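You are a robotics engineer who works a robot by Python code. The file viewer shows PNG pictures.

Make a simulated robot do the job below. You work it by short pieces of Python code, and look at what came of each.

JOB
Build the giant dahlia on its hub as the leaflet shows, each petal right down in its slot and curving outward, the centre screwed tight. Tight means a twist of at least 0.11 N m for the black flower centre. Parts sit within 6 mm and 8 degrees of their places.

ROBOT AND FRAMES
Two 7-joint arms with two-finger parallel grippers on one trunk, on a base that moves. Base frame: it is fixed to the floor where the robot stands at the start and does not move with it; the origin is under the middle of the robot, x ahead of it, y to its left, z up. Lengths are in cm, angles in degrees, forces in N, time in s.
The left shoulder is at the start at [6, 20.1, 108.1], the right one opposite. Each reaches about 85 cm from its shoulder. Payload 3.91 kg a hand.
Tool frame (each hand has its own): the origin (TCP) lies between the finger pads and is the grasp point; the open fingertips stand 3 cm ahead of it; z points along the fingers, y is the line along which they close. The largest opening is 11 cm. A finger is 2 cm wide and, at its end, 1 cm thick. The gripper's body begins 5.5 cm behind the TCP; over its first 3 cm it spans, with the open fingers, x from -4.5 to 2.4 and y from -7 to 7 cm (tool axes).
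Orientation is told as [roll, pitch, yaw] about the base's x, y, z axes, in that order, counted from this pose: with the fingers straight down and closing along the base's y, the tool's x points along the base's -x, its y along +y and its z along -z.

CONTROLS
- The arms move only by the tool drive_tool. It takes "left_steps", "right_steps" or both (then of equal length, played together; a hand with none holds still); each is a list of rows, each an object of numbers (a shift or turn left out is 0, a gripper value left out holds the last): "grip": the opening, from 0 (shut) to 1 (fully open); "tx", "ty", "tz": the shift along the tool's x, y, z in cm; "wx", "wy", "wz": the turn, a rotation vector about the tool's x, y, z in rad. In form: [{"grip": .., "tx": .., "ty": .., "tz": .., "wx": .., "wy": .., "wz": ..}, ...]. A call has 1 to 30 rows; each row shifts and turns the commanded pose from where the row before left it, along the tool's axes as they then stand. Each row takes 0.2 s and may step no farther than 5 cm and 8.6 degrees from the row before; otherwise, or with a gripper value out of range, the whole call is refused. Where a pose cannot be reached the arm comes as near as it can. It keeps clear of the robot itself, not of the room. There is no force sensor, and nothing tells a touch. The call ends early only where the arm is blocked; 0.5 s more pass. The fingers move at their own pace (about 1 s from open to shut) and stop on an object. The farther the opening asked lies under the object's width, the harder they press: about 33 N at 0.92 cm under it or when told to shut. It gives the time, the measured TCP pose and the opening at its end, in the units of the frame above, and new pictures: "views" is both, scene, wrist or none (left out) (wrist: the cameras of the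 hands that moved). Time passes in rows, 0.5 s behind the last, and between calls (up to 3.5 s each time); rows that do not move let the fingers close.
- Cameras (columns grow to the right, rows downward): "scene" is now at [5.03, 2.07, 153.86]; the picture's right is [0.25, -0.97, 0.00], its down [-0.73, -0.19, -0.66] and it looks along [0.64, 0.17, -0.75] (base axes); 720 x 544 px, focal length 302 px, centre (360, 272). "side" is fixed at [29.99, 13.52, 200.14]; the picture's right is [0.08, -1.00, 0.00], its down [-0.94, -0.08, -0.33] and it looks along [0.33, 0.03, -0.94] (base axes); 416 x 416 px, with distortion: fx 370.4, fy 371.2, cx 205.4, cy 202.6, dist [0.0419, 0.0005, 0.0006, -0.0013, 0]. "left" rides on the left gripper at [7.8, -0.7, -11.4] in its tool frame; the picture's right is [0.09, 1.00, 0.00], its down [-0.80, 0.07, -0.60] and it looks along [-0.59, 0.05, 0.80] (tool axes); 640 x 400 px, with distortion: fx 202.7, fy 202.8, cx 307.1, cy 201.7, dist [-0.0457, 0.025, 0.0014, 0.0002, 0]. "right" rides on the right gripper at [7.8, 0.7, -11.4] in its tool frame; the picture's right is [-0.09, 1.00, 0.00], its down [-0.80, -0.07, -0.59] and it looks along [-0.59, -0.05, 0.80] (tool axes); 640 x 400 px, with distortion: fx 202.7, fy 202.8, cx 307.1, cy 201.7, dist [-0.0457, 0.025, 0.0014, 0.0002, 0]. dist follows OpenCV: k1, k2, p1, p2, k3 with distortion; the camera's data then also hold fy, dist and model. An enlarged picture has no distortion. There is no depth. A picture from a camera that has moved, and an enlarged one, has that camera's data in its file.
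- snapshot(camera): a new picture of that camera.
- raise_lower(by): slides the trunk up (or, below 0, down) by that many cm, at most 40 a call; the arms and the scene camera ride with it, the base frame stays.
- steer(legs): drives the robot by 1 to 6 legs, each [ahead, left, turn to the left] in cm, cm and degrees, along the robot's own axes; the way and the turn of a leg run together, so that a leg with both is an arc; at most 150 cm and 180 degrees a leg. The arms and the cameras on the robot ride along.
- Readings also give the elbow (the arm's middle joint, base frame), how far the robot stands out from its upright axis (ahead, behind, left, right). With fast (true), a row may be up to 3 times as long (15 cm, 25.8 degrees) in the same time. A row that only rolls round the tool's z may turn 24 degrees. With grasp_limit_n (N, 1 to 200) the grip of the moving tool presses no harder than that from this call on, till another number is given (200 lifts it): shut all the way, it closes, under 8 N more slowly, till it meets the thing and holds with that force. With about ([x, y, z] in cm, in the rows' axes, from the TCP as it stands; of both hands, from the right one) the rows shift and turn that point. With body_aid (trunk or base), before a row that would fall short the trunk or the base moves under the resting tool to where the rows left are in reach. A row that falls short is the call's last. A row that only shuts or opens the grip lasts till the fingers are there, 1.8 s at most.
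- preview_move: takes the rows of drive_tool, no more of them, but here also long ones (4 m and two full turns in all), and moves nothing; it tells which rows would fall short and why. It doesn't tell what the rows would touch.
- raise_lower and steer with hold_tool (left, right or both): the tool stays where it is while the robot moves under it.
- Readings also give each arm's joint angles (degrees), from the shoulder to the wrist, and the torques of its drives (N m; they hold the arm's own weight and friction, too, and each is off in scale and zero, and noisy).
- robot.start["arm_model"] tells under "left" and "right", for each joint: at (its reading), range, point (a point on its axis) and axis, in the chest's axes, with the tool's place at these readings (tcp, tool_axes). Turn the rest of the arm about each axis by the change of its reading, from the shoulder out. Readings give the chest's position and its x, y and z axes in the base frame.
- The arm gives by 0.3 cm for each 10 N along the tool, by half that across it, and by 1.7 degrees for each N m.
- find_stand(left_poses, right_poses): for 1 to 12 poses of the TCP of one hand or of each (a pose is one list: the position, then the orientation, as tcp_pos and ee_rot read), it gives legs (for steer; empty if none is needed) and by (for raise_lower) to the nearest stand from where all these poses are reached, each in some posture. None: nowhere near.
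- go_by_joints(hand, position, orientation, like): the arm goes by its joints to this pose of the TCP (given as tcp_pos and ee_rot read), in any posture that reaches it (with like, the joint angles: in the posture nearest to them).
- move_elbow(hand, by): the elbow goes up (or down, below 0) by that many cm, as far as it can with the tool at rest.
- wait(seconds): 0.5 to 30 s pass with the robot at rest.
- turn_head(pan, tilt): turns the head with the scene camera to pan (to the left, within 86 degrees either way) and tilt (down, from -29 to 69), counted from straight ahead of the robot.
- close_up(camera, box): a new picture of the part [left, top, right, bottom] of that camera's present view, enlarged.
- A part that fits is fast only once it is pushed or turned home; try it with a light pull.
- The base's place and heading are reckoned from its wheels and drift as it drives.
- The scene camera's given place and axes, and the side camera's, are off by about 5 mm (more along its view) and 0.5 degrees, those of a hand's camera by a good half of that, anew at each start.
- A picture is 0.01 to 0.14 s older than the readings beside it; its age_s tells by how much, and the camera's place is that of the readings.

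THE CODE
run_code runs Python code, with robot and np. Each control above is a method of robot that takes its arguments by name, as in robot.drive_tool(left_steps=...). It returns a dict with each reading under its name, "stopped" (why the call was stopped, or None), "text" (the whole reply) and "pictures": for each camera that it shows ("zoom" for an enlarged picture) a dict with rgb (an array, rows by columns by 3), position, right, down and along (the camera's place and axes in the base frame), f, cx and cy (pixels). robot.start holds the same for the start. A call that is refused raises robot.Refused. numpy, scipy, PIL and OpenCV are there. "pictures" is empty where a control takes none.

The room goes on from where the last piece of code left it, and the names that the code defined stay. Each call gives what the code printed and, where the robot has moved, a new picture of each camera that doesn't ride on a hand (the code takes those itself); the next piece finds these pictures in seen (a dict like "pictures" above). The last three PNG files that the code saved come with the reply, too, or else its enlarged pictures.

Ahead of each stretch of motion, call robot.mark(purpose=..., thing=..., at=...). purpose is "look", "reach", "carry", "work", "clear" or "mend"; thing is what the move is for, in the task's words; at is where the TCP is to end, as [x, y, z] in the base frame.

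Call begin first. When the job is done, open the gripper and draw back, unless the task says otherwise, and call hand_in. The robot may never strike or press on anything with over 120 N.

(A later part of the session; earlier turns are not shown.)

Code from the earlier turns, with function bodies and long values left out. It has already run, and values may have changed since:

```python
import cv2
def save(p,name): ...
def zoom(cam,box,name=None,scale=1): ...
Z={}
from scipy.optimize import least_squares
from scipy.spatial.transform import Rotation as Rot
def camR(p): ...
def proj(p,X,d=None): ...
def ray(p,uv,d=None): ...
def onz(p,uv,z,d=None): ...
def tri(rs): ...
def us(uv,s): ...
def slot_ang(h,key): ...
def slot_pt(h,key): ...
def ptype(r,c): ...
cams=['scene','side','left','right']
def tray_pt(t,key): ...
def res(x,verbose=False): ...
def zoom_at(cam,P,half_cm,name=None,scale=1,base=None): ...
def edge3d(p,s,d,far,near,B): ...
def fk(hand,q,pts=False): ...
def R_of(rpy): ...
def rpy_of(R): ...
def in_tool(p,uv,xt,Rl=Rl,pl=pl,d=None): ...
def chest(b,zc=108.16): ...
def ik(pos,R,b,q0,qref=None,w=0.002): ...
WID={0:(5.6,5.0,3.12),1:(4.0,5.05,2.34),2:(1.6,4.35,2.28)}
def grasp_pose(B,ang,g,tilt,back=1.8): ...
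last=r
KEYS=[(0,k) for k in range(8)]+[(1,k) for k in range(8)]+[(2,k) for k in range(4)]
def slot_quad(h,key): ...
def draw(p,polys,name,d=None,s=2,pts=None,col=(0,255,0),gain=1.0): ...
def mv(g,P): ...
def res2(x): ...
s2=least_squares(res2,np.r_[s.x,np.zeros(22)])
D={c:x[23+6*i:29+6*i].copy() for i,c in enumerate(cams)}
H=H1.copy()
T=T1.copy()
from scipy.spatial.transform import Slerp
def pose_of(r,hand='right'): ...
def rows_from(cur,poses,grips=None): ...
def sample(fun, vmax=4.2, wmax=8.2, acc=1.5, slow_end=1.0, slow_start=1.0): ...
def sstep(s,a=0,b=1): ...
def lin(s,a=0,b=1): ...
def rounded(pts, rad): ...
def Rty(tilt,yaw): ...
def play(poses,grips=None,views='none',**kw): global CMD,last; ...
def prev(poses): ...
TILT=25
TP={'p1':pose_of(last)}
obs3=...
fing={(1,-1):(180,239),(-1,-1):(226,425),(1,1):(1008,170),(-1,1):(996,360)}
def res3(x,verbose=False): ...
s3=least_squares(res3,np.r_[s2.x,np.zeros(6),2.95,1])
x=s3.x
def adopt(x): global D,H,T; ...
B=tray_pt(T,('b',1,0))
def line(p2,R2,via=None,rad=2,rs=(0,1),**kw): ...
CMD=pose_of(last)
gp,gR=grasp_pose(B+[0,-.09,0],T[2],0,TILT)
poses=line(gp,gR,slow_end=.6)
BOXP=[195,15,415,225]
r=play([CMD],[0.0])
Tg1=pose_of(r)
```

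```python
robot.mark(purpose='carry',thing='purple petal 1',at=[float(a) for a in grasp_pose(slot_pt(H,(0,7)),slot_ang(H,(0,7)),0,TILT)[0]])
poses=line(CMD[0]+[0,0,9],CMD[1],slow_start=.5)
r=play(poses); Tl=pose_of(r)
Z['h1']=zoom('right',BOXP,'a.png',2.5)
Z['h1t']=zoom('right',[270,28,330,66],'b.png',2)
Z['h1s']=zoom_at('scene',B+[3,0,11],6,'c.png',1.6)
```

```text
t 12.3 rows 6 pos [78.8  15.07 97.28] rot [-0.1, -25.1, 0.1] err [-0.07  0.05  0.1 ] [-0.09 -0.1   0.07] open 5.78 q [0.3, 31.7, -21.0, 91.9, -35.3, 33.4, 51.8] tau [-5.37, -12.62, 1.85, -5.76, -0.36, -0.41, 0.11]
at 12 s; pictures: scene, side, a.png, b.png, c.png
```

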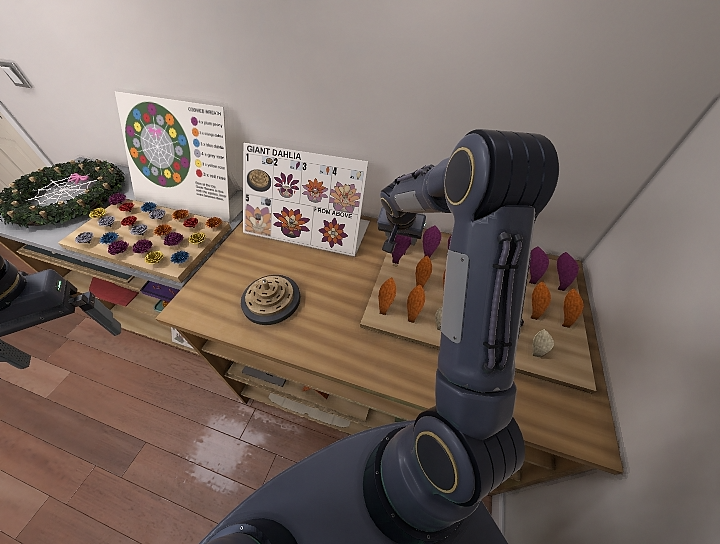

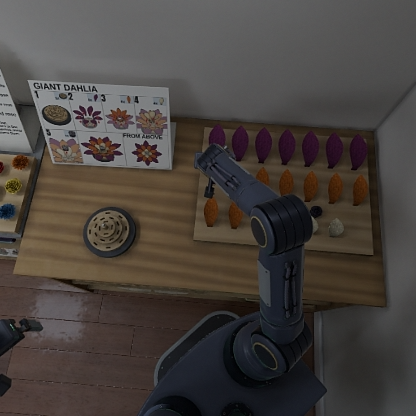

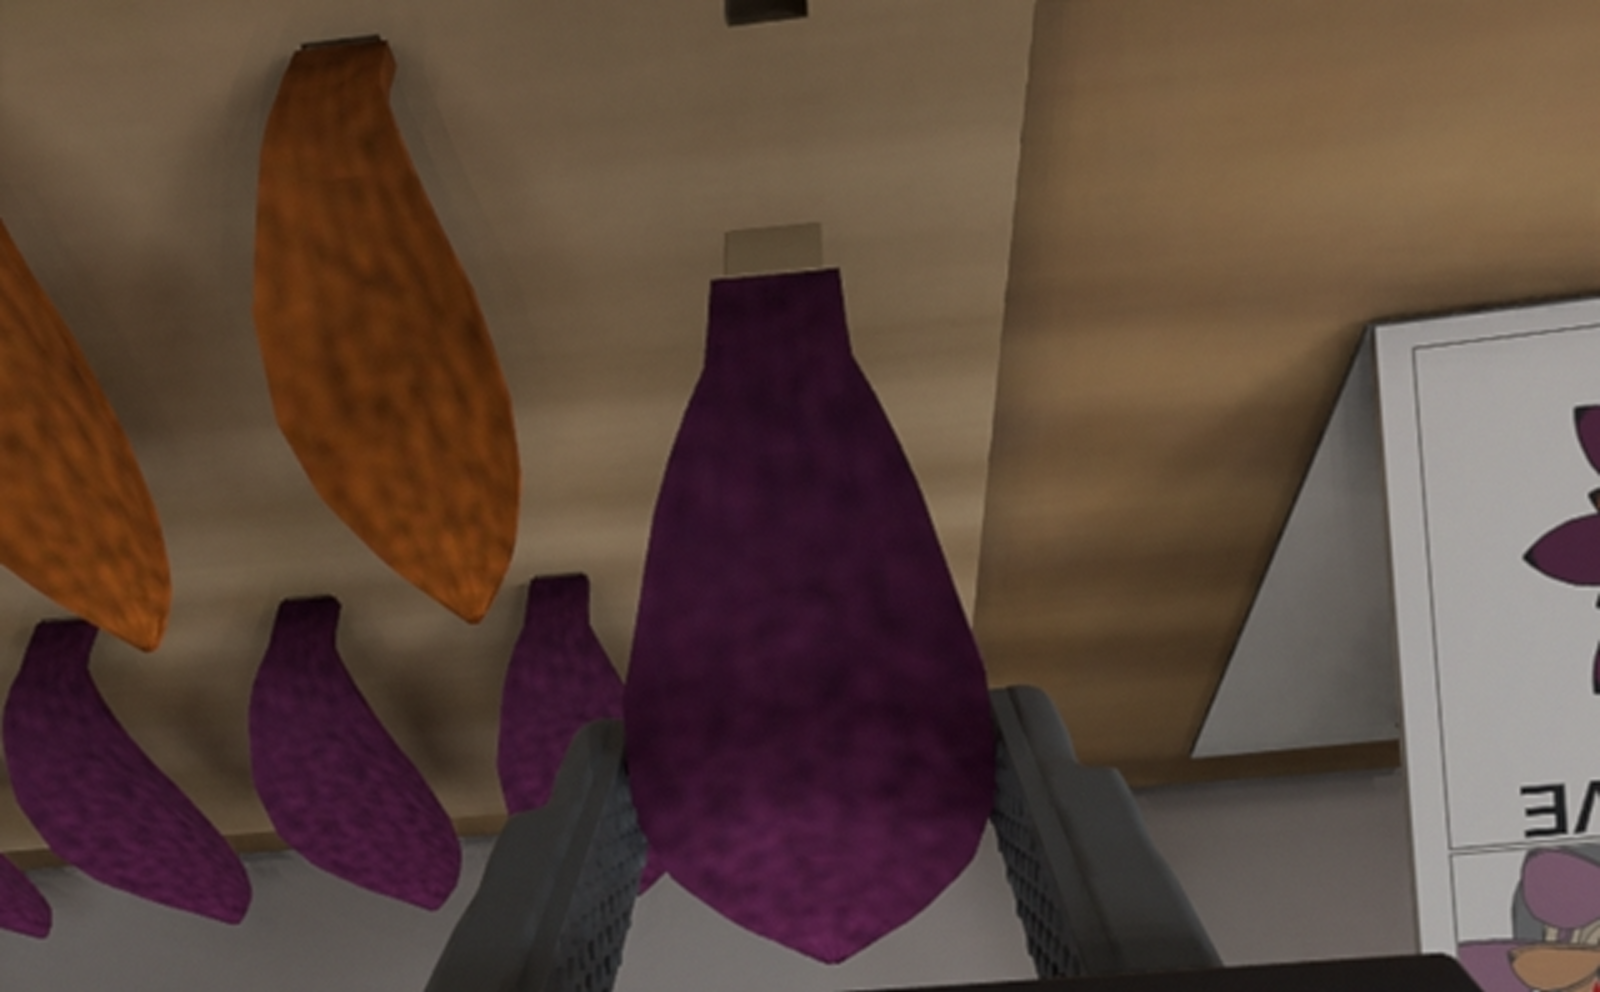

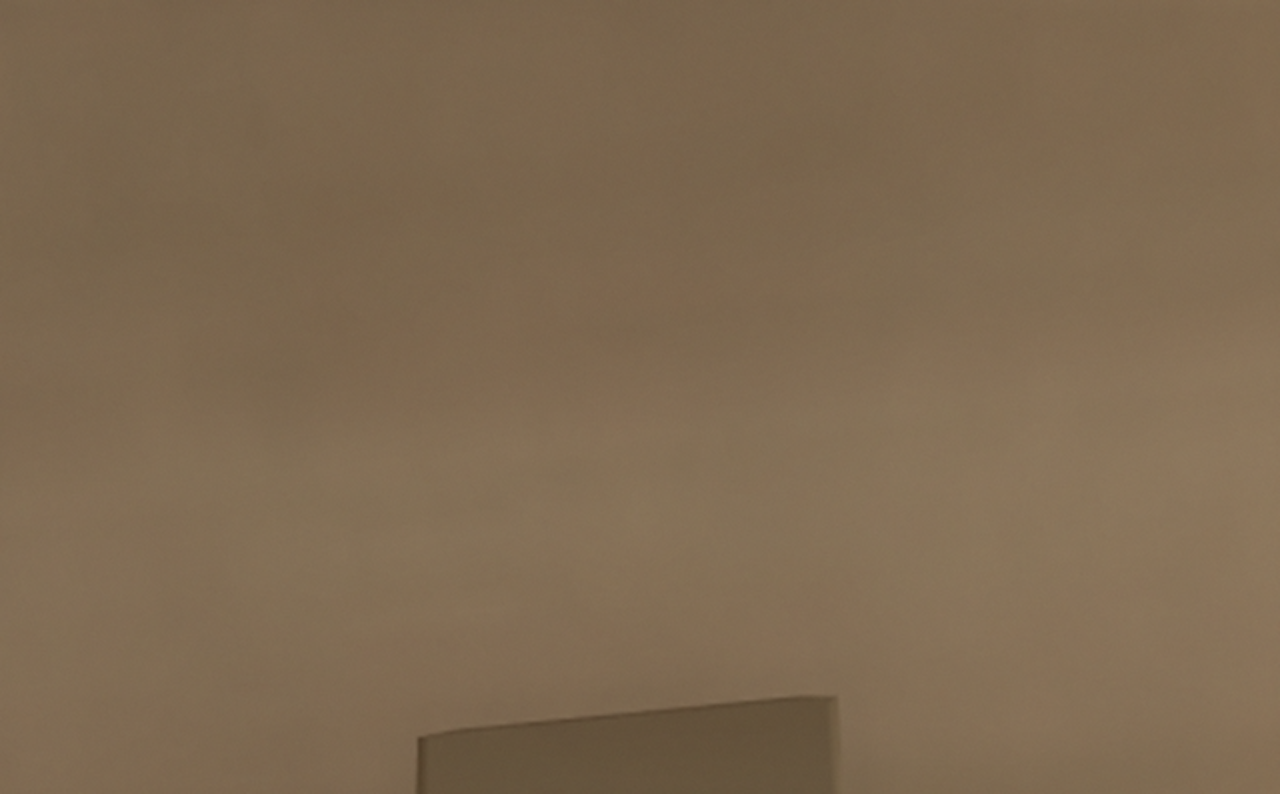

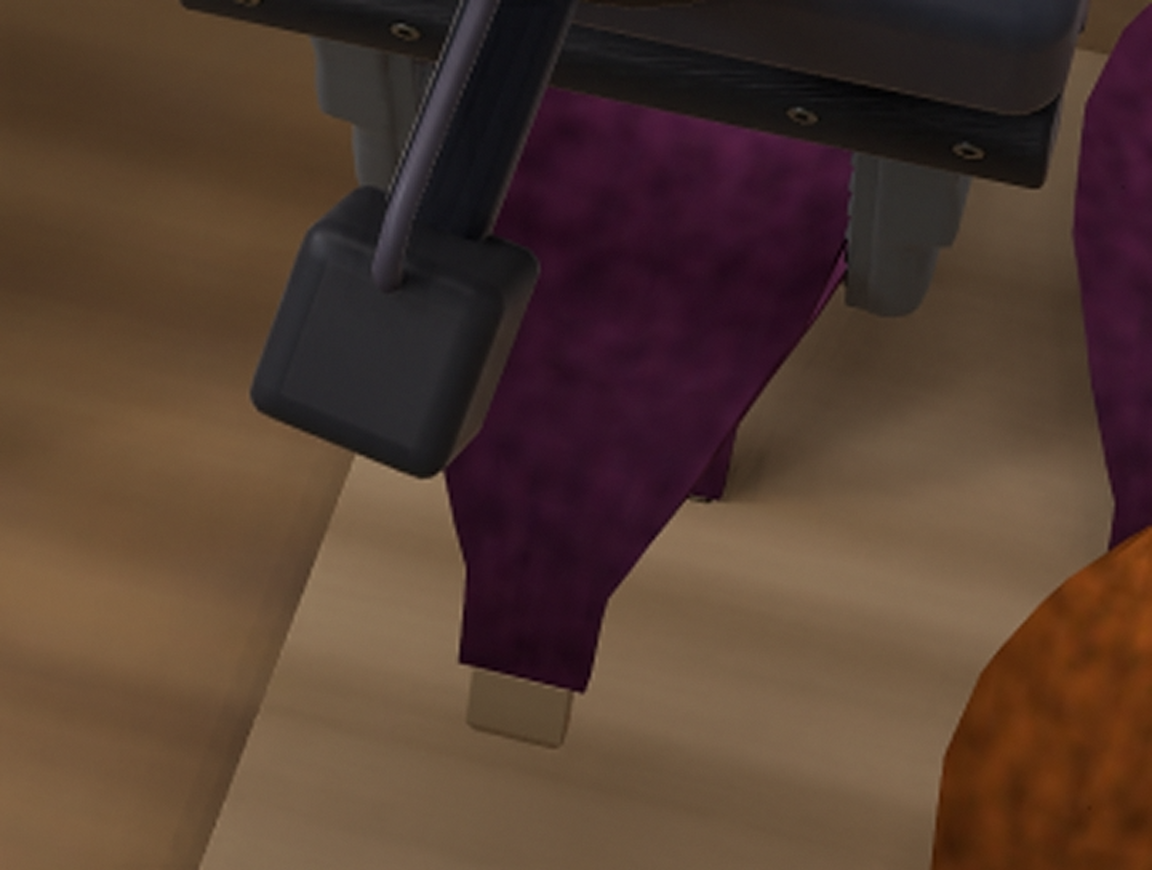

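```python
def Rz(a): return Rot.from_euler('z',a,degrees=True).as_matrix()
def Ry(a): return Rot.from_euler('y',a,degrees=True).as_matrix()
def inhand(Tt,P,Rp): return Tt[1].T@(np.array(P)-Tt[0]),Tt[1].T@Rp
def place_pose(ih,P,ang):
    R=Rz(ang)@ih[1].T; return np.array(P)-R@ih[0],R
def yaw_tilt_path(R1,R2,dyaw):
    # turn by dyaw about the vertical while the rest blends
    Rr=Rz(-dyaw)@R2; sl=Slerp([0,1],Rot.from_matrix([R1,Rr]))
    return lambda u,u2=None: Rz(dyaw*u)@sl(float(np.clip(u if u2 is None else u2,0,1))).as_matrix()
IH=inhand(Tg1,B+[.3,-.05,.07],Rz(T[2]-.4)); print(IH)
key=(0,6); ang=slot_ang(H,key)-360; Sp=slot_pt(H,key)
p2,R2=place_pose(IH,Sp+[0,0,2.4],ang)
path=rounded([CMD[0],CMD[0]+[-3,5,2.5],p2+[0,0,7],p2],[5,5]); rf=yaw_tilt_path(CMD[1],R2,ang)
poses=sample(lambda s:(path(s),rf(lin(s,0,.85))),slow_end=.6)
_=prev(poses)
r=play(poses); Th=pose_of(r)
Z['a1']=zoom_at('right',Sp+[0,0,1],3.2,'a.png',2)
Z['a1l']=zoom_at('left',Sp+[0,-2,2.5],6,'b.png',2)
Z['a1s']=zoom_at('scene',Sp+[0,-2,2.5],7,'c.png',1.6)
```

```text
(array([ 6.47, -0.02,  4.26]), array([[-0.91, -0.01, -0.42],
       [-0.01,  1.  , -0.  ],
       [ 0.42, -0.  , -0.91]]))
15 every row is in reach
t 16.3 rows 15 pos [60.13 38.41 91.82] rot [-0.1, -24.9, -79.1] err [-0.31  0.    0.08] [ 0.13 -0.16  0.02] open 5.78 q [-27.1, 70.6, -28.8, 52.5, -8.7, 83.8, 140.3] tau [-6.95, -18.56, -0.04, -5.56, -0.4, 0.22, 0.07]
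at 16 s; pictures: scene, side, a.png, b.png, c.png
```

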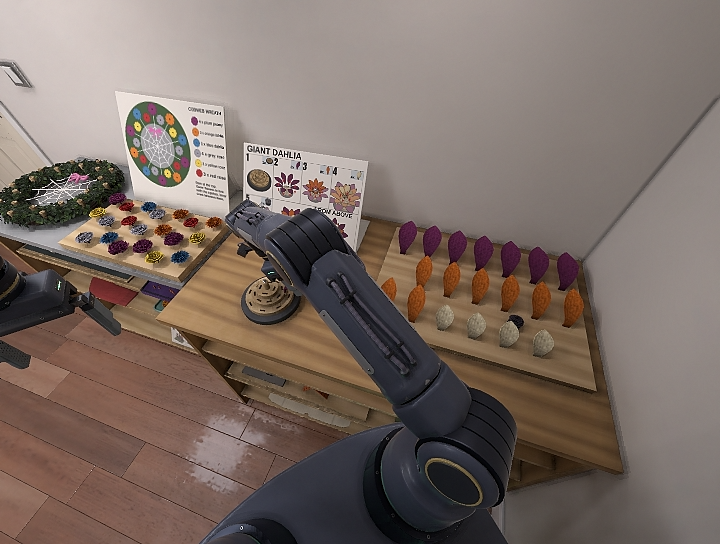

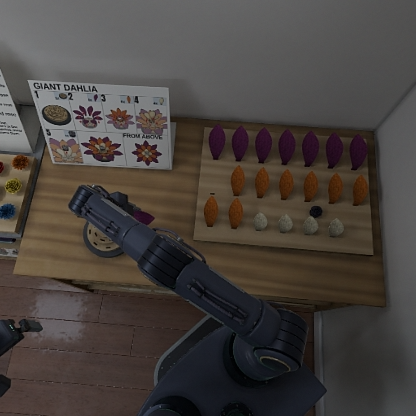

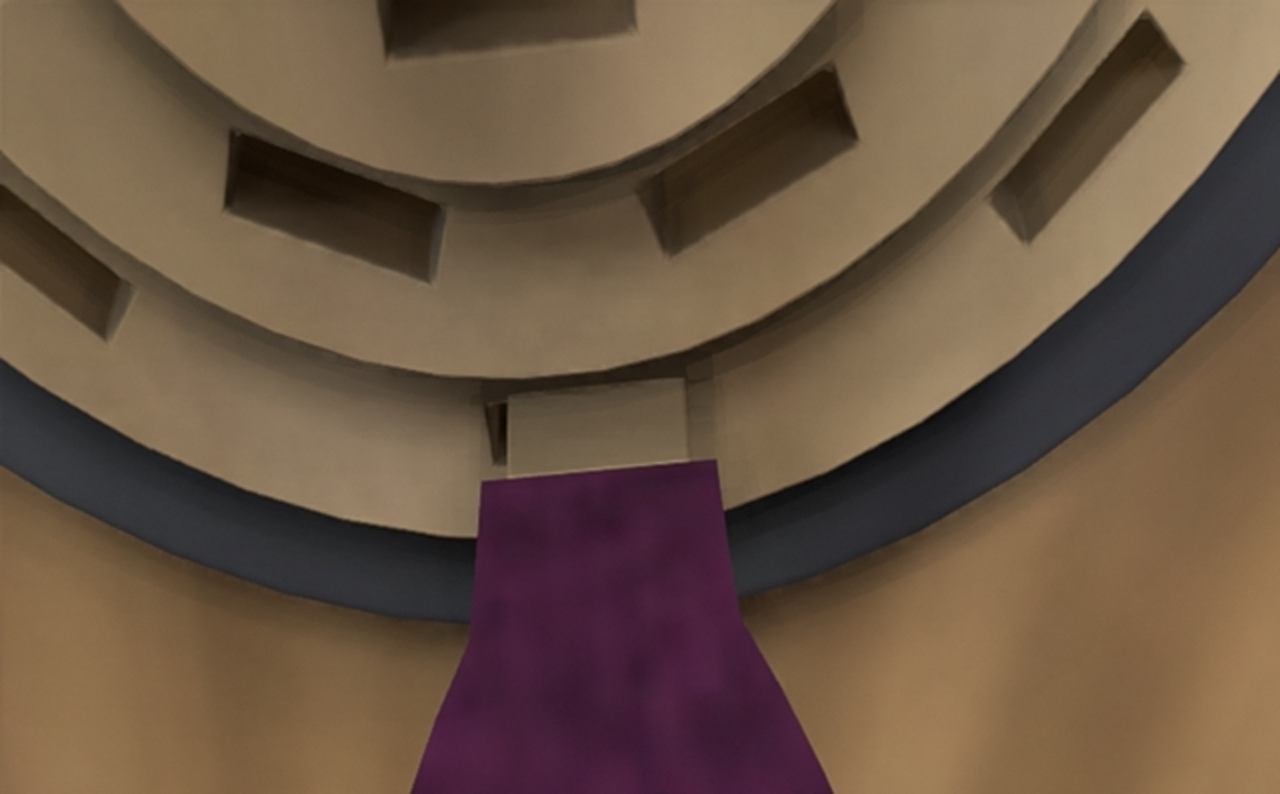

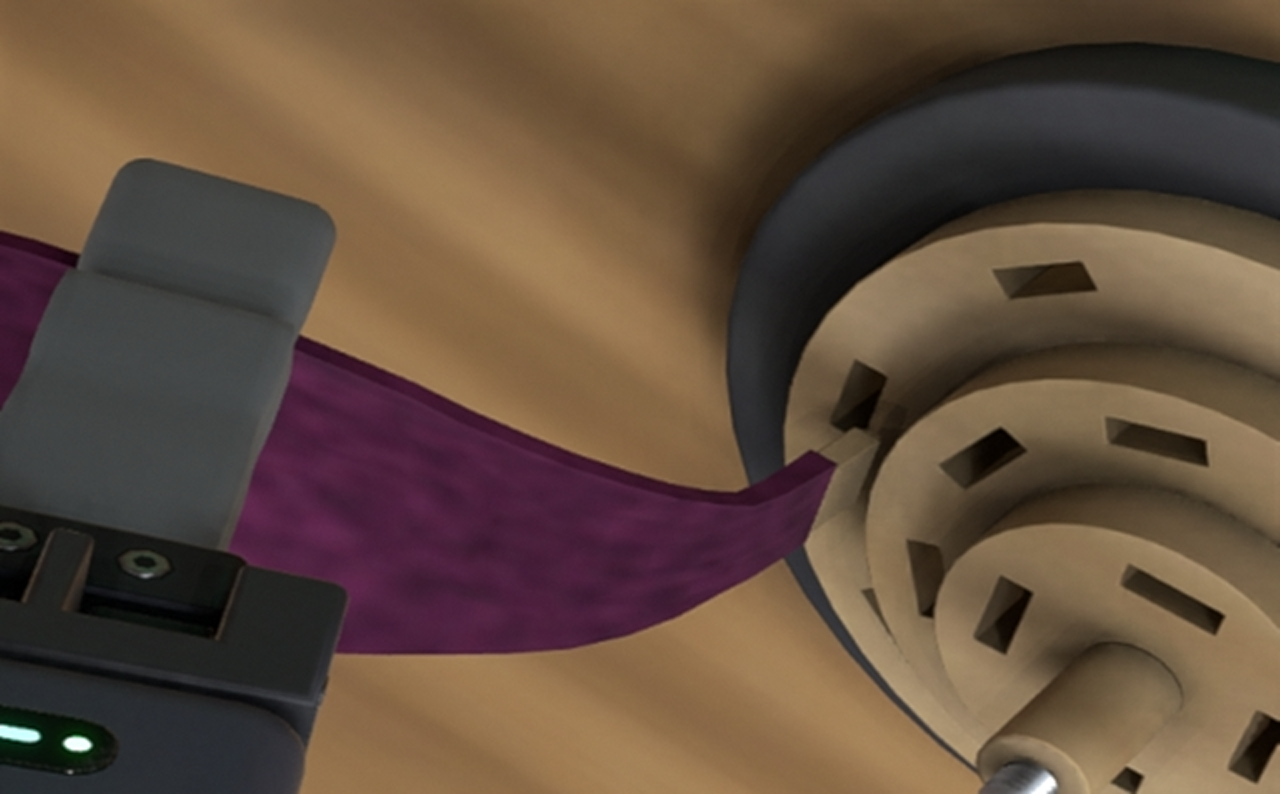

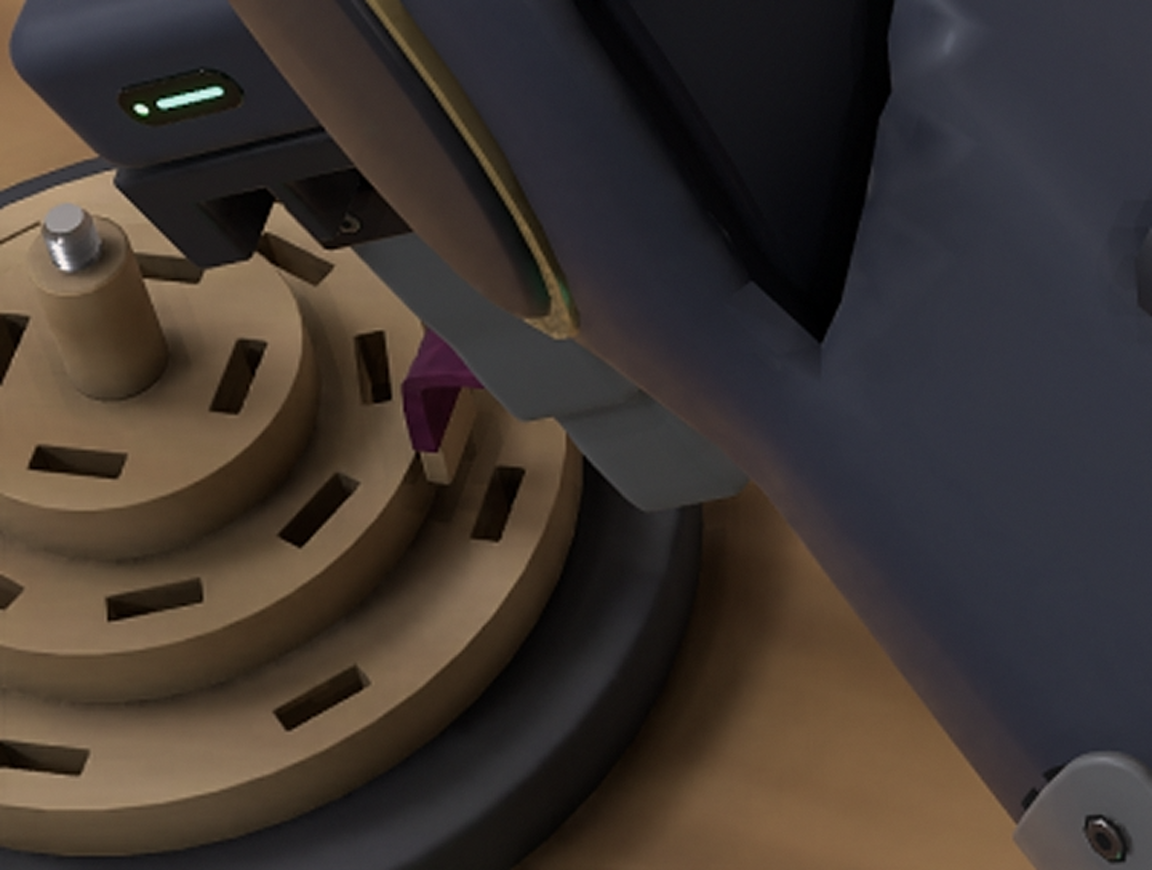

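```python
from scipy.ndimage import map_coordinates, gaussian_filter
HM=H.copy()   # frozen hub model: the frame that the cameras get registered to
TIER=[(6.73,HM[6]),(4.73,HM[7]),(2.92,HM[8]),(0.8,HM[9]-.9),(0.35,HM[9])]
def visible(c,P):
    P=np.atleast_2d(P); ok=np.ones(len(P),bool)
    for rad,z in TIER:
        for zz in np.linspace(0,1,12):
            zt=P[:,2]+(z-P[:,2])*zz; u=(zt-P[:,2])/(c[2]-P[:,2]); Q=P+(c-P)*u[:,None]
            ok&=~((z>P[:,2]+.05)&(zz>0)&(np.hypot(Q[:,0]-HM[0],Q[:,1]-HM[1])<rad+.06))
    return ok
def samp(im,uv): 
    uv=np.asarray(uv); return map_coordinates(im,[uv[...,1],uv[...,0]],order=1,mode='nearest')
def woodmask(p):
    f=gaussian_filter(p['rgb'].astype(float),(1,1,0))+2; r,g,b=f[...,0],f[...,1],f[...,2]
    return ((g/r>.66)&(g/r<.92)&(b/g<.88)&(b/g>.5)).astype(float)
def hub_samples(keys=None):
    out=[]
    for key in keys or KEYS:
        Q=slot_quad(HM,key); C=Q.mean(0)
        for i in range(4):
            a,b=Q[i],Q[(i+1)%4]; n=(a+b)/2-C; n/=np.linalg.norm(n); t=(b-a)/np.linalg.norm(b-a)
            for u in (np.linspace(.12,.88,7) if i%2==0 else (.3,.5,.7)): out.append((a+(b-a)*u,n,t,KEYS.index(key)))
    return [np.array(x) for x in zip(*out)]
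def fit_hub(p,d0,search=1.0,sp=.4,sr=.3,verbose=True,keys=None):
    P,N,Tg,K=hub_samples(keys); c=np.array(p['position']); v=visible(c,P)&visible(c,P+N*.05)
    P,N,Tg,K=P[v],N[v],Tg[v],K[v]
    lum=np.log(gaussian_filter(p['rgb'].astype(float).mean(2),.8)+8); wm=woodmask(p); Hh,W=lum.shape
    dist=np.linalg.norm(P.mean(0)-c); ppc=p['f']/np.dot(P.mean(0)-c,p['along'])
    inb=lambda u:(u[...,0]>2)&(u[...,0]<W-3)&(u[...,1]>2)&(u[...,1]<Hh-3)
    uo=proj(p,P+N*.09,d0); ui=proj(p,P-N*.09,d0); best=(-1e9,None); st=max(1,ppc*.03); rr=np.arange(-search*ppc,search*ppc+.1,st)
    for dy in rr:
        sh=np.c_[rr,np.full(len(rr),dy)][:,None,:]; a=uo+sh; b=ui+sh
        sc=(np.clip(samp(lum,a)-samp(lum,b),-.3,.5)*samp(wm,a)*inb(a)*inb(b)).sum(1)
        if sc.max()>best[0]: best=(sc.max(),sh[sc.argmax(),0])
    u0=proj(p,P,d0)+best[1]
    pri=lambda d:np.r_[(d[:3]-d0[:3])/sp,np.degrees(d[3:]-d0[3:])/sr]
    d=least_squares(lambda d:np.r_[(proj(p,P,d)-u0).ravel()/(ppc*.3),pri(d)],d0).x
    for w in (.16,.1,.06):
        u=proj(p,P,d); t=proj(p,P+Tg*.05,d)-u; t/=np.linalg.norm(t,axis=1)[:,None]; n=np.c_[t[:,1],-t[:,0]]
        n*=np.sign(((proj(p,P+N*.05,d)-u)*n).sum(1))[:,None]
        ss=np.arange(-max(2.5,w*ppc),max(2.5,w*ppc)+.01,.25); pr=u[:,None]+n[:,None]*ss[None,:,None]
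        lin_=np.exp(lum); gr=(samp(lin_,pr+n[:,None]*1.)-samp(lin_,pr-n[:,None]*1.))
        j=gr.argmax(1); e=u+n*ss[j][:,None]; gm=gr.max(1)/samp(lin_,e+n*2.5)
        ok=(gm>.06)&(j>0)&(j<len(ss)-1)&inb(e)&(samp(wm,e+n*3)>.9)&(samp(lum,e+n*3)>np.log(40))
        f=lambda d:np.r_[((proj(p,P[ok],d)-e[ok])*n[ok]).sum(1)/(ppc*.02),pri(d)]
        s=least_squares(f,d,loss='cauchy'); d=s.x
    rs=np.abs(s.fun[:-6])*.02; good=rs<.03
    if verbose: print('hubfit n',ok.sum(),'good',good.sum(),'slots',len(set(K[ok][good])),'med mm',round(np.median(rs)*10,2),'d',d[:3],np.degrees(d[3:]))
    return d
QUADS=[slot_quad(HM,k) for k in KEYS]
Z['a1w']=zoom_at('right',Sp+[0,1,1],5.5)
dr=fit_hub(Z['a1w'],D['right']); draw(Z['a1w'],QUADS,'a.png',dr)
Z['a1lw']=zoom_at('left',Sp+[0,3,2],7); dl=fit_hub(Z['a1lw'],D['left'],sp=.15,sr=.3); draw(Z['a1lw'],QUADS,'b.png',dl)
Z['a1sw']=zoom_at('scene',Sp+[0,3,1],9); ds=fit_hub(Z['a1sw'],D['scene'],sp=.15,sr=.3); _=draw(Z['a1sw'],QUADS,'c.png',ds,s=1.6)
```

```text
hubfit n 108 good 81 slots 8 med mm 0.1 d [ 0.5  -0.02  0.52] [-2.1   0.84 -0.16]
hubfit n 240 good 239 slots 16 med mm 0.09 d [-0.17 -0.06 -0.03] [ 0.04 -0.45 -0.29]
hubfit n 299 good 298 slots 17 med mm 0.08 d [-0.03 -0.23  0.25] [-0.53  0.26  0.04]
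at 16 s; pictures: a.png, b.png, c.png
```

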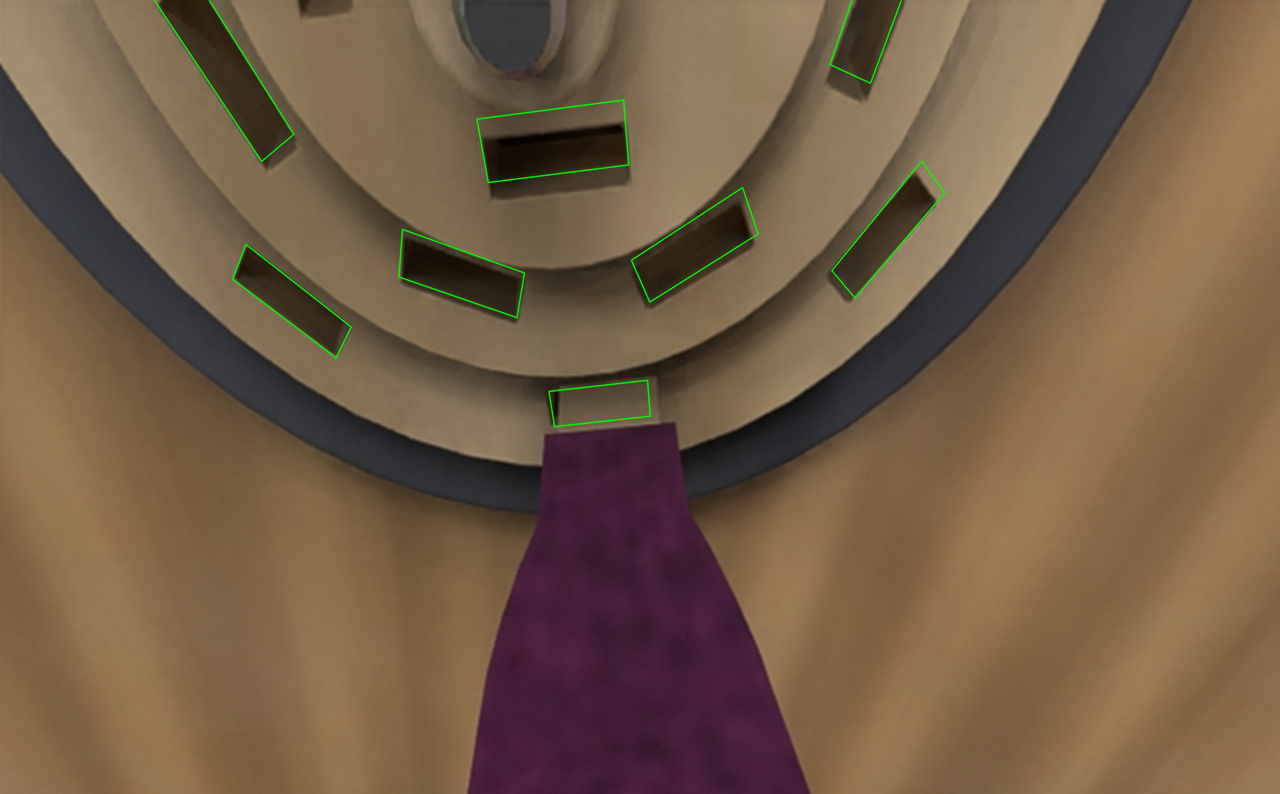

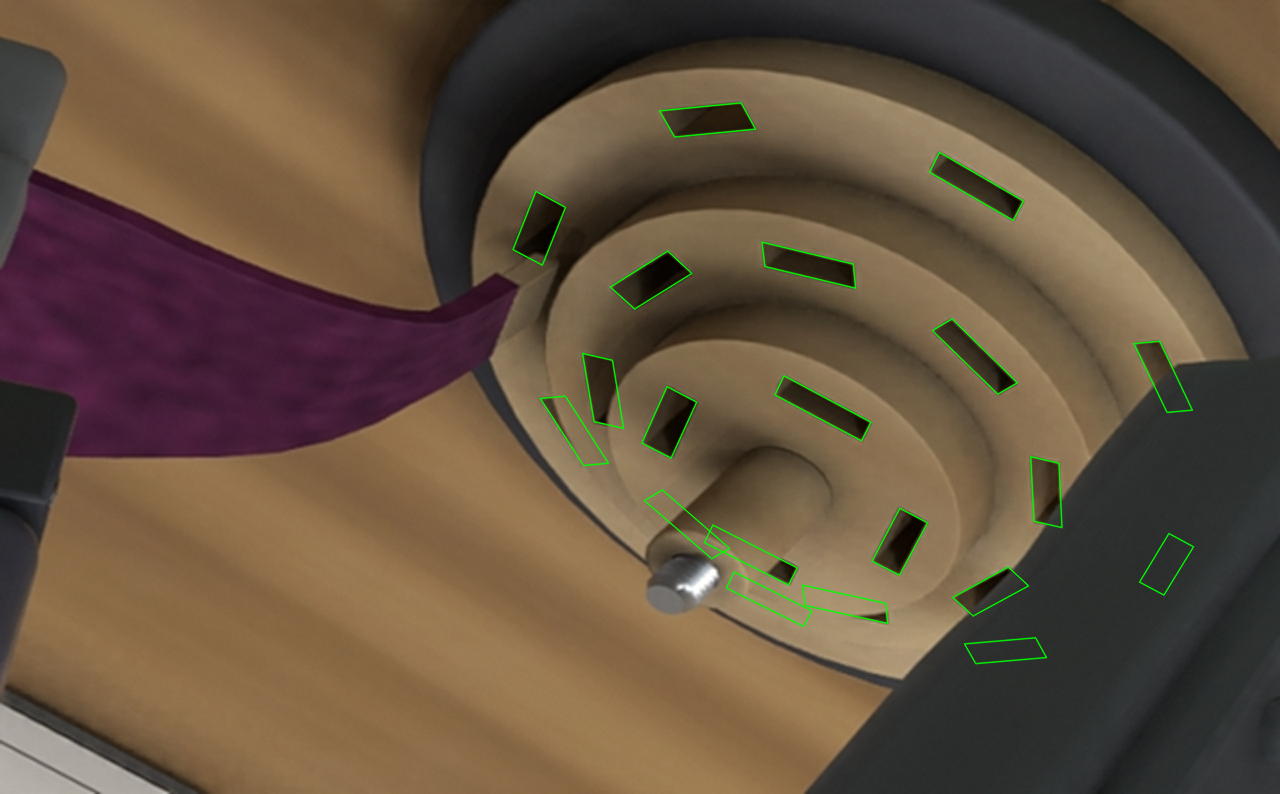

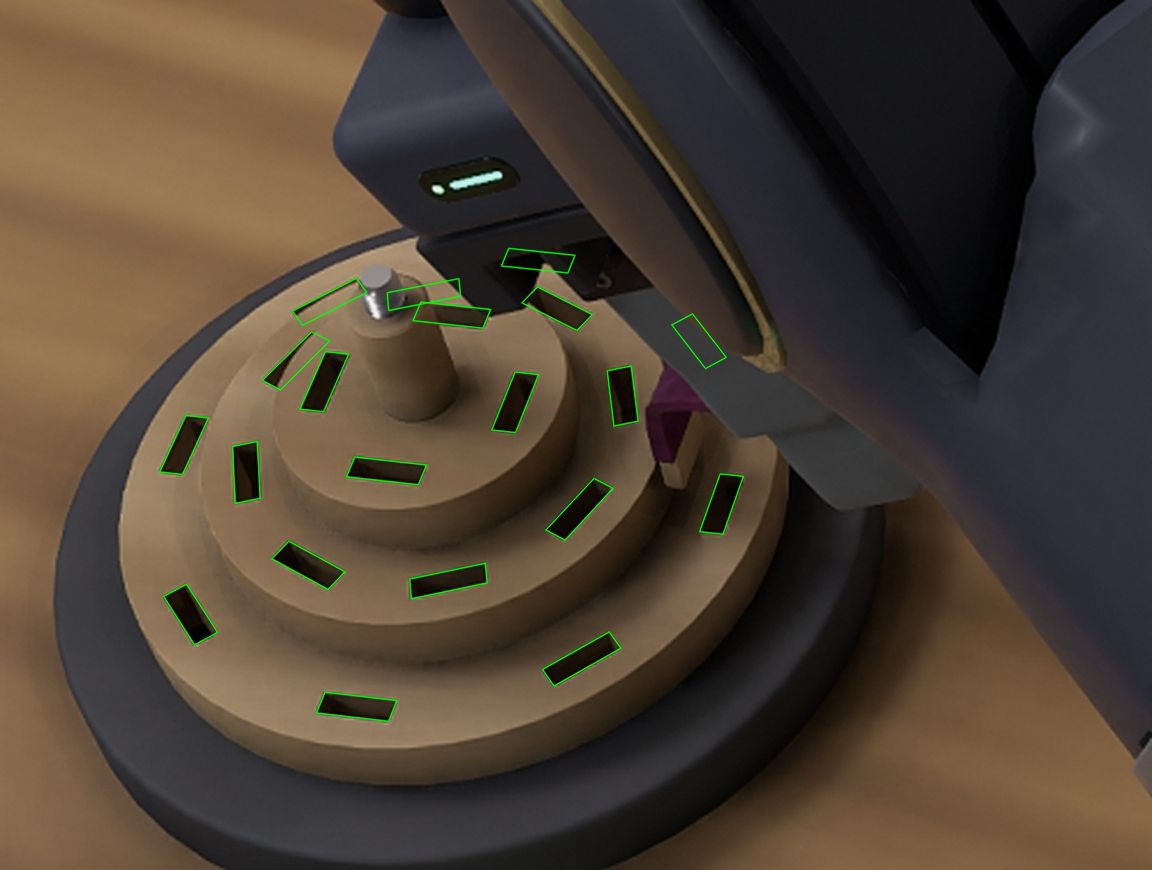

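```python
def fit_hub(p,d0,search=1.0,sp=.4,sr=.3,verbose=True,keys=None,zs=(-.3,-.15,0,.15,.3),extra=None):
    P,N,Tg,K=hub_samples(keys); c=np.array(p['position']); v=visible(c,P)&visible(c,P+N*.05)
    P,N,Tg,K=P[v],N[v],Tg[v],K[v]
    lin_=gaussian_filter(p['rgb'].astype(float).mean(2),.8)+8; lum=np.log(lin_); wm=woodmask(p); Hh,W=lum.shape
    ppc=p['f']/np.dot(P.mean(0)-c,p['along'])
    inb=lambda u:(u[...,0]>2)&(u[...,0]<W-3)&(u[...,1]>2)&(u[...,1]<Hh-3)
    best=(-1e9,None); rr=np.arange(-search,search+.01,.05)
    for dz in zs:
        for dy in rr:
            sh=np.c_[rr,np.full(len(rr),dy),np.full(len(rr),dz)][:,None,:]
            a=proj(p,(P+N*.08+sh).reshape(-1,3),d0).reshape(len(rr),-1,2); b=proj(p,(P-N*.08+sh).reshape(-1,3),d0).reshape(len(rr),-1,2)
            sc=(np.clip(samp(lum,a)-samp(lum,b),-.3,.35)*samp(wm,a)*inb(a)*inb(b)).sum(1)
            if sc.max()>best[0]: best=(sc.max(),sh[sc.argmax(),0])
    d=d0.copy(); d[:3]-=camR(p)@best[1]
    pri=lambda d:np.r_[(d[:3]-d0[:3])/sp,np.degrees(d[3:]-d0[3:])/sr]
    for w in (.1,.07,.05):
        u=proj(p,P,d); t=proj(p,P+Tg*.05,d)-u; t/=np.linalg.norm(t,axis=1)[:,None]; n=np.c_[t[:,1],-t[:,0]]
        n*=np.sign(((proj(p,P+N*.05,d)-u)*n).sum(1))[:,None]
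        ss=np.arange(-max(2.5,w*ppc),max(2.5,w*ppc)+.01,.25); pr=u[:,None]+n[:,None]*ss[None,:,None]
        gr=(samp(lin_,pr+n[:,None]*1.)-samp(lin_,pr-n[:,None]*1.))
        j=gr.argmax(1); e=u+n*ss[j][:,None]; gm=gr.max(1)/samp(lin_,e+n*2.5)
        ok=(gm>.05)&(j>0)&(j<len(ss)-1)&inb(e)&(samp(wm,e+n*3)>.9)&(samp(lum,e+n*3)>np.log(30))
        f=lambda d:np.r_[((proj(p,P[ok],d)-e[ok])*n[ok]).sum(1)/(ppc*.02),pri(d)]
        s=least_squares(lambda d:np.r_[(lambda r:np.sign(r)*np.sqrt(np.log1p(r*r)))(f(d)[:-6]),pri(d)],d); d=s.x
    rs=np.abs(f(d)[:-6])*.02; good=rs<.03
    if verbose: print('hubfit n',ok.sum(),'good',good.sum(),'slots',len(set(K[ok][good])),'med mm',round(np.median(rs)*10,2),'shift(world)',camR(p).T@(d[:3]-d0[:3]),'rot(world)',-camR(p).T@np.degrees(d[3:]-d0[3:]))
    fit_hub.n=int(good.sum())
    return d
dr=fit_hub(Z['a1w'],D['right']); draw(Z['a1w'],QUADS,'a.png',dr)
def inslot(X,key):
    return Rz(slot_ang(HM,key)).T@(np.array(X)-slot_pt(HM,key))
# neck corners (inner face): right cam a1, left cam a1l ; tab corners
for nm,ur,ul in [('neck -y',(482,482),(836,464)),('neck +y',(717,460),(806,541)),('kink -y',(470,640),(758,505)),('tab -y',(508,396),(878,440))]:
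    X,e=tri([ray(Z['a1'],us(ur,2),dr),ray(Z['a1l'],us(ul,2),dl)]); print(nm,inslot(X,key),e)
for nm,usn,ul in [('neck -y in',(412,449),(836,464)),('neck -y out',(438,452),(813,450)),('tab -y in',(428,482),(878,440)),('tab -y out',(449,484),(856,429)),('kink in',(403,391),(758,505))]:
    X,e=tri([ray(Z['a1s'],us(usn,1.6),ds),ray(Z['a1l'],us(ul,2),dl)]); print(nm,inslot(X,key),e)
print('expected origin',inslot(Th[0]+Th[1]@IH[0],key))
```

```text
hubfit n 132 good 132 slots 9 med mm 0.03 shift(world) [ 0.5   0.57 -0.23] rot(world) [ 0.23  0.01 -0.09]
neck -y [-0.79 -0.64  2.24] [0.0008674415814618623, 0.00086744158145639]
neck +y [-0.79  1.16  2.22] [0.009798011703083557, 0.009798011703085996]
kink -y [-0.62 -0.74  3.91] [0.01887011962167167, 0.018870119621671476]
tab -y [-0.81 -0.45  1.1 ] [0.004567691569905049, 0.0045676915698832895]
neck -y in [-0.8  -0.67  2.26] [0.0015475427155817087, 0.0015475427155652425]
neck -y out [-0.41 -0.59  2.14] [0.001045402712018177, 0.0010454027120189655]
tab -y in [-0.82 -0.48  1.12] [0.012945519859359931, 0.012945519859367413]
tab -y out [-0.48 -0.45  1.09] [0.018928781000532663, 0.018928781000530113]
kink in [-0.62 -0.69  3.86] [0.006862918621500477, 0.006862918621492824]
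expected origin [-0.07 -0.28  2.49]
at 16 s; pictures: a.png
```

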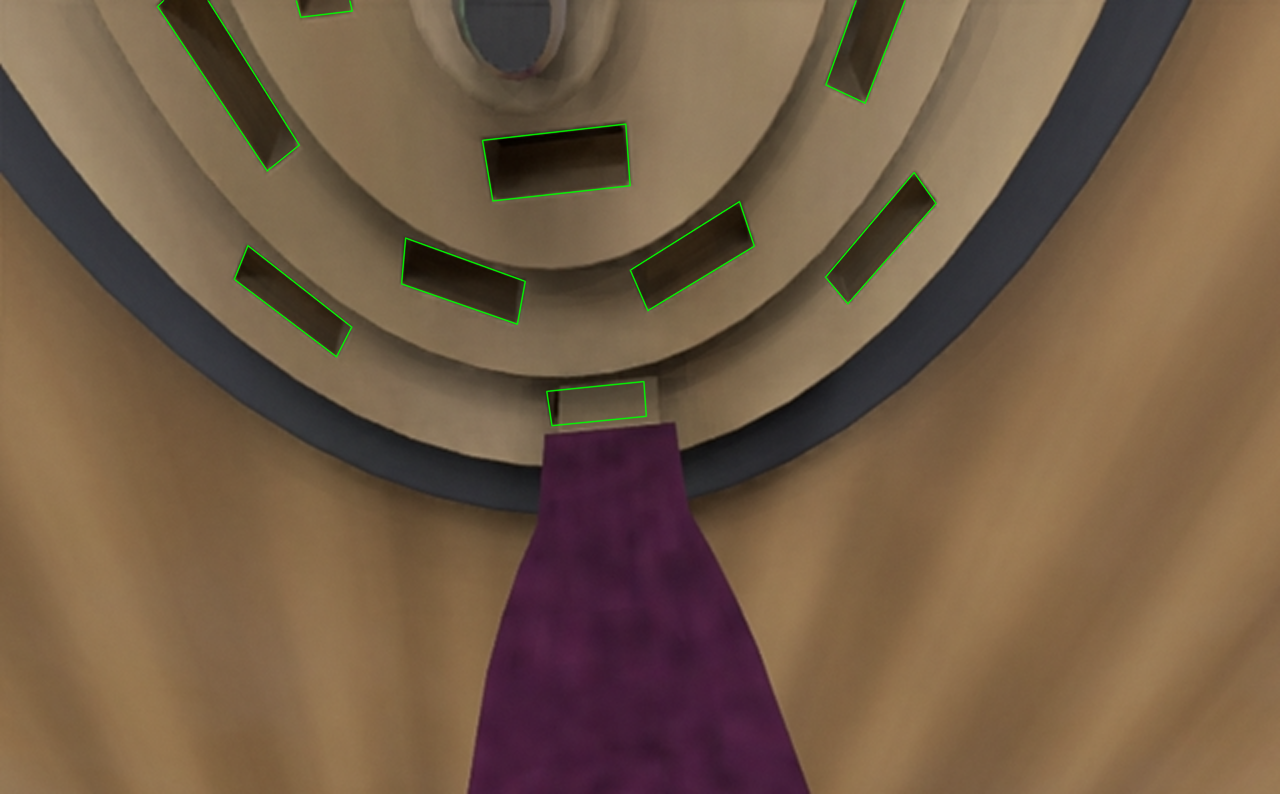

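```python
CURVE={0:np.array([(-.2,-.3),(-.2,0),(-.03,1.66),(.3,2.3),(1.03,3.19),(3.19,4.37),(5.4,4.97),(7.05,5.18),(8.95,5.2),(10.95,5.25),(11.5,5.25)]),
1:np.array([(-.2,-.3),(-.2,0),(-.07,1.28),(.27,2.28),(.77,2.9),(2.12,4.08),(3.75,5.05),(5.09,5.53),(6.84,5.92),(8.3,6.2),(9,6.3)]),
2:np.array([(-.2,-.3),(-.2,0),(-.17,.88),(-.12,1.46),(.09,2.26),(.54,3.4),(1.35,4.35),(2.18,4.82),(3.42,5.24),(4.4,5.55),(5,5.7)])}
def cls(rgb,g):
    f=np.asarray(rgb,float)+1.5; r,gg,b=f[...,0],f[...,1],f[...,2]
    if g==0: return (r/gg>1.35)&(b/gg>1.1)
    if g==1: return (r/gg>1.6)&(b/gg<.62)
    return (gg/r>.885)&(gg/r<1.08)&(b/gg<.93)&(b/gg>.6)&(gg>35)
def campose(p,d):
    R=camR(p); return np.array(p['position'],float)+R.T@d[:3],Rot.from_rotvec(d[3:6]).as_matrix()@R   # centre, world->cam
def pcam(p,Y): return np.c_[p['cx']+p['f']*Y[:,0]/Y[:,2],p['cy']+p['f']*Y[:,1]/Y[:,2]]
def backproj(p,uv,pc,g):
    Rp,tp=pc; c=-Rp.T@tp; v=Rp.T@np.array([(uv[0]-p['cx'])/p['f'],(uv[1]-p['cy'])/p['f'],1]); C=CURVE[g]; L=np.r_[0,np.cumsum(np.linalg.norm(np.diff(C,axis=0),axis=1))]
    for i in range(len(C)-1):
        M=np.c_[v[[0,2]],C[i]-C[i+1]]; t,u=np.linalg.solve(M,C[i]-c[[0,2]])
        if -1e-9<=u<=1 and t>0: return c+t*v,L[i]+u*(L[i+1]-L[i])-.3
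    return None,None
def edge_find(p,u,n,w,g):
    im=gaussian_filter(p['rgb'].astype(float),(.6,.6,0)); Hh,W=im.shape[:2]
    ss=np.arange(-w,w+.01,.25); pr=u[:,None]+n[:,None]*ss[None,:,None]
    S=lambda q:np.stack([samp(im[...,k],q) for k in range(3)],-1)
    cin=S(pr-n[:,None]*2.5); cout=S(pr+n[:,None]*2.5)
    gr=np.linalg.norm(S(pr+n[:,None]*.8)-S(pr-n[:,None]*.8),axis=-1)*(cls(cin,g)&~cls(cout,g))
    j=gr.argmax(1); i=np.arange(len(u)); jj=np.clip(j,1,len(ss)-2)
    a,b,c=gr[i,jj-1],gr[i,jj],gr[i,jj+1]; off=np.clip(.5*(a-c)/np.where(np.abs(a-2*b+c)>1e-6,a-2*b+c,-1),-.5,.5)*.25
    e=u+n*(ss[j]+off)[:,None]
    ok=(gr.max(1)>5)&(j>0)&(j<len(ss)-1)&(a>0)&(c>0)&(e[:,0]>4)&(e[:,0]<W-5)&(e[:,1]>4)&(e[:,1]<Hh-5)
    return e,ok
def curve_at(g,s):
    C=CURVE[g]; L=np.r_[0,np.cumsum(np.linalg.norm(np.diff(C,axis=0),axis=1))]-.3
    return np.interp(s,L,C[:,0]),np.interp(s,L,C[:,1])
HW={0:[.9,.9,1.02,1.35,1.9,2.72,2.98,2.68,1.8,.14,0],1:[.9,.9,.92,1.23,1.5,2.05,2.3,2.05,1.22,.1,0],2:[.9,.9,.98,1.2,1.54,2.05,2.25,2.05,1.25,.1,0]}
def rough_model(g):
    C=CURVE[g]; L=np.r_[0,np.cumsum(np.linalg.norm(np.diff(C,axis=0),axis=1))]-.3
    ss=np.arange(.2,L[-2]-.15,.12); pts=[];tans=[];side=[]
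    for sd in (-1,1):
        f=lambda s:np.c_[curve_at(g,s)[0],sd*np.interp(s,L,HW[g]),curve_at(g,s)[1]]
        pts.append(f(ss)); tans.append((f(ss+.05)-f(ss-.05))*sd); side.append(np.full(len(ss),sd))
    yy=np.linspace(-.8,.8,25); pts.append(np.c_[np.full(25,-.2),yy,np.zeros(25)]); tans.append(np.tile([0,1.,0],(25,1))); side.append(np.zeros(25))
    Tn=np.vstack(tans); return dict(P=np.vstack(pts),T=Tn/np.linalg.norm(Tn,axis=1)[:,None],side=np.concatenate(side),s=np.r_[ss,ss,np.zeros(25)],g=g)
def model_uv(p,M,pc):
    Rp,tp=pc; u=pcam(p,M['P']@Rp.T+tp); t=pcam(p,(M['P']+M['T']*.05)@Rp.T+tp)-u; t/=np.linalg.norm(t,axis=1)[:,None]
    return u,np.c_[t[:,1],-t[:,0]]
def build_model(g,pics,pc):
    for it in range(3):
        M=rough_model(g); Pn=M['P'].copy(); have=np.zeros(len(Pn),bool); sv=M['s'].copy()
        for p in pics:   # later pictures override
            u,n=model_uv(p,M,pc); e,ok=edge_find(p,u,n,max(4,.25*p['f']/15),g)
            for i in np.where(ok)[0]:
                X,s_=backproj(p,e[i],pc,g)
                if X is not None: Pn[i]=X; have[i]=True; sv[i]=s_
        Lm=have&(M['side']==-1); Rm=have&(M['side']==1); o=np.argsort(sv[Rm])
        near=np.array([np.min(np.abs(sv[Rm]-s_))<.15 for s_ in sv[Lm]])
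        mid=((np.interp(sv[Lm],sv[Rm][o],Pn[Rm][o,1])+Pn[Lm,1])/2)[near]; A=np.c_[np.ones(Lm.sum()),Pn[Lm,0],Pn[Lm,2]][near]
        co=least_squares(lambda c:(A@c-mid)/.01,np.zeros(3),loss='cauchy').x
        print('mid-line',co[0].round(3),'yaw',np.degrees(co[1]).round(2),'roll',np.degrees(-co[2]).round(2),'res',np.median(np.abs(A@co-mid)).round(3),have.sum(),len(have))
        if it<2: pc=(pc[0]@Rot.from_rotvec([-co[2],0,co[1]]).as_matrix(),pc[1]+pc[0]@[0,co[0],0])
    M['P']=Pn
    for k in ('P','T','side','s'): M[k]=M[k][have]
    M['pc']=pc; return M
def pc_from_world(p,d,X,R):
    c,Rc=campose(p,d); return Rc@R,Rc@(X-c)
def world_from_pc(p,d,pc):
    c,Rc=campose(p,d); return c+Rc.T@pc[1],Rc.T@pc[0]
def show_model(p,M,pc,name,s=2,extra=None,d=None,gain=1.):
    im=draw(p,extra or [],None,d,s,gain=gain); u,_=model_uv(p,M,pc)
    for q in (u+.5)*s-.5: cv2.circle(im,tuple(np.round(q*16).astype(int).tolist()),16,(0,255,255),-1,cv2.LINE_AA,4)
    if name: save(im,name)
    return im
Z['a1p']=zoom('right',BOXP); Z['a1n']=zoom('right',[250,45,356,112])
Rs=Rz(slot_ang(HM,key)); pc0=pc_from_world(Z['a1p'],dr,Sp+Rs@[-.59,.26,2.23],Rs)
MOD={0:build_model(0,[Z['a1p'],Z['a1n']],pc0)}
X,Rw=world_from_pc(Z['a1p'],dr,MOD[0]['pc']); print(inslot(X,key),np.degrees(Rot.from_matrix(Rs.T@Rw).as_rotvec()))
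show_model(Z['a1p'],MOD[0],MOD[0]['pc'],'a.png')
Z['a1lb']=zoom_at('left',Sp+[0,-5,4],8)
_=draw(Z['a1lb'],[],'b.png',dl,pts=list(MOD[0]['P'][::4]@Rw.T+X))
```

```text
mid-line -0.009 yaw 0.05 roll 0.66 res 0.003 250 251
mid-line -0.002 yaw -0.25 roll -0.17 res 0.004 247 251
mid-line 0.001 yaw 0.02 roll -0.02 res 0.005 247 251
[-0.59  0.25  2.23] [ 0.49  0.   -0.19]
at 16 s; pictures: a.png, b.png
```

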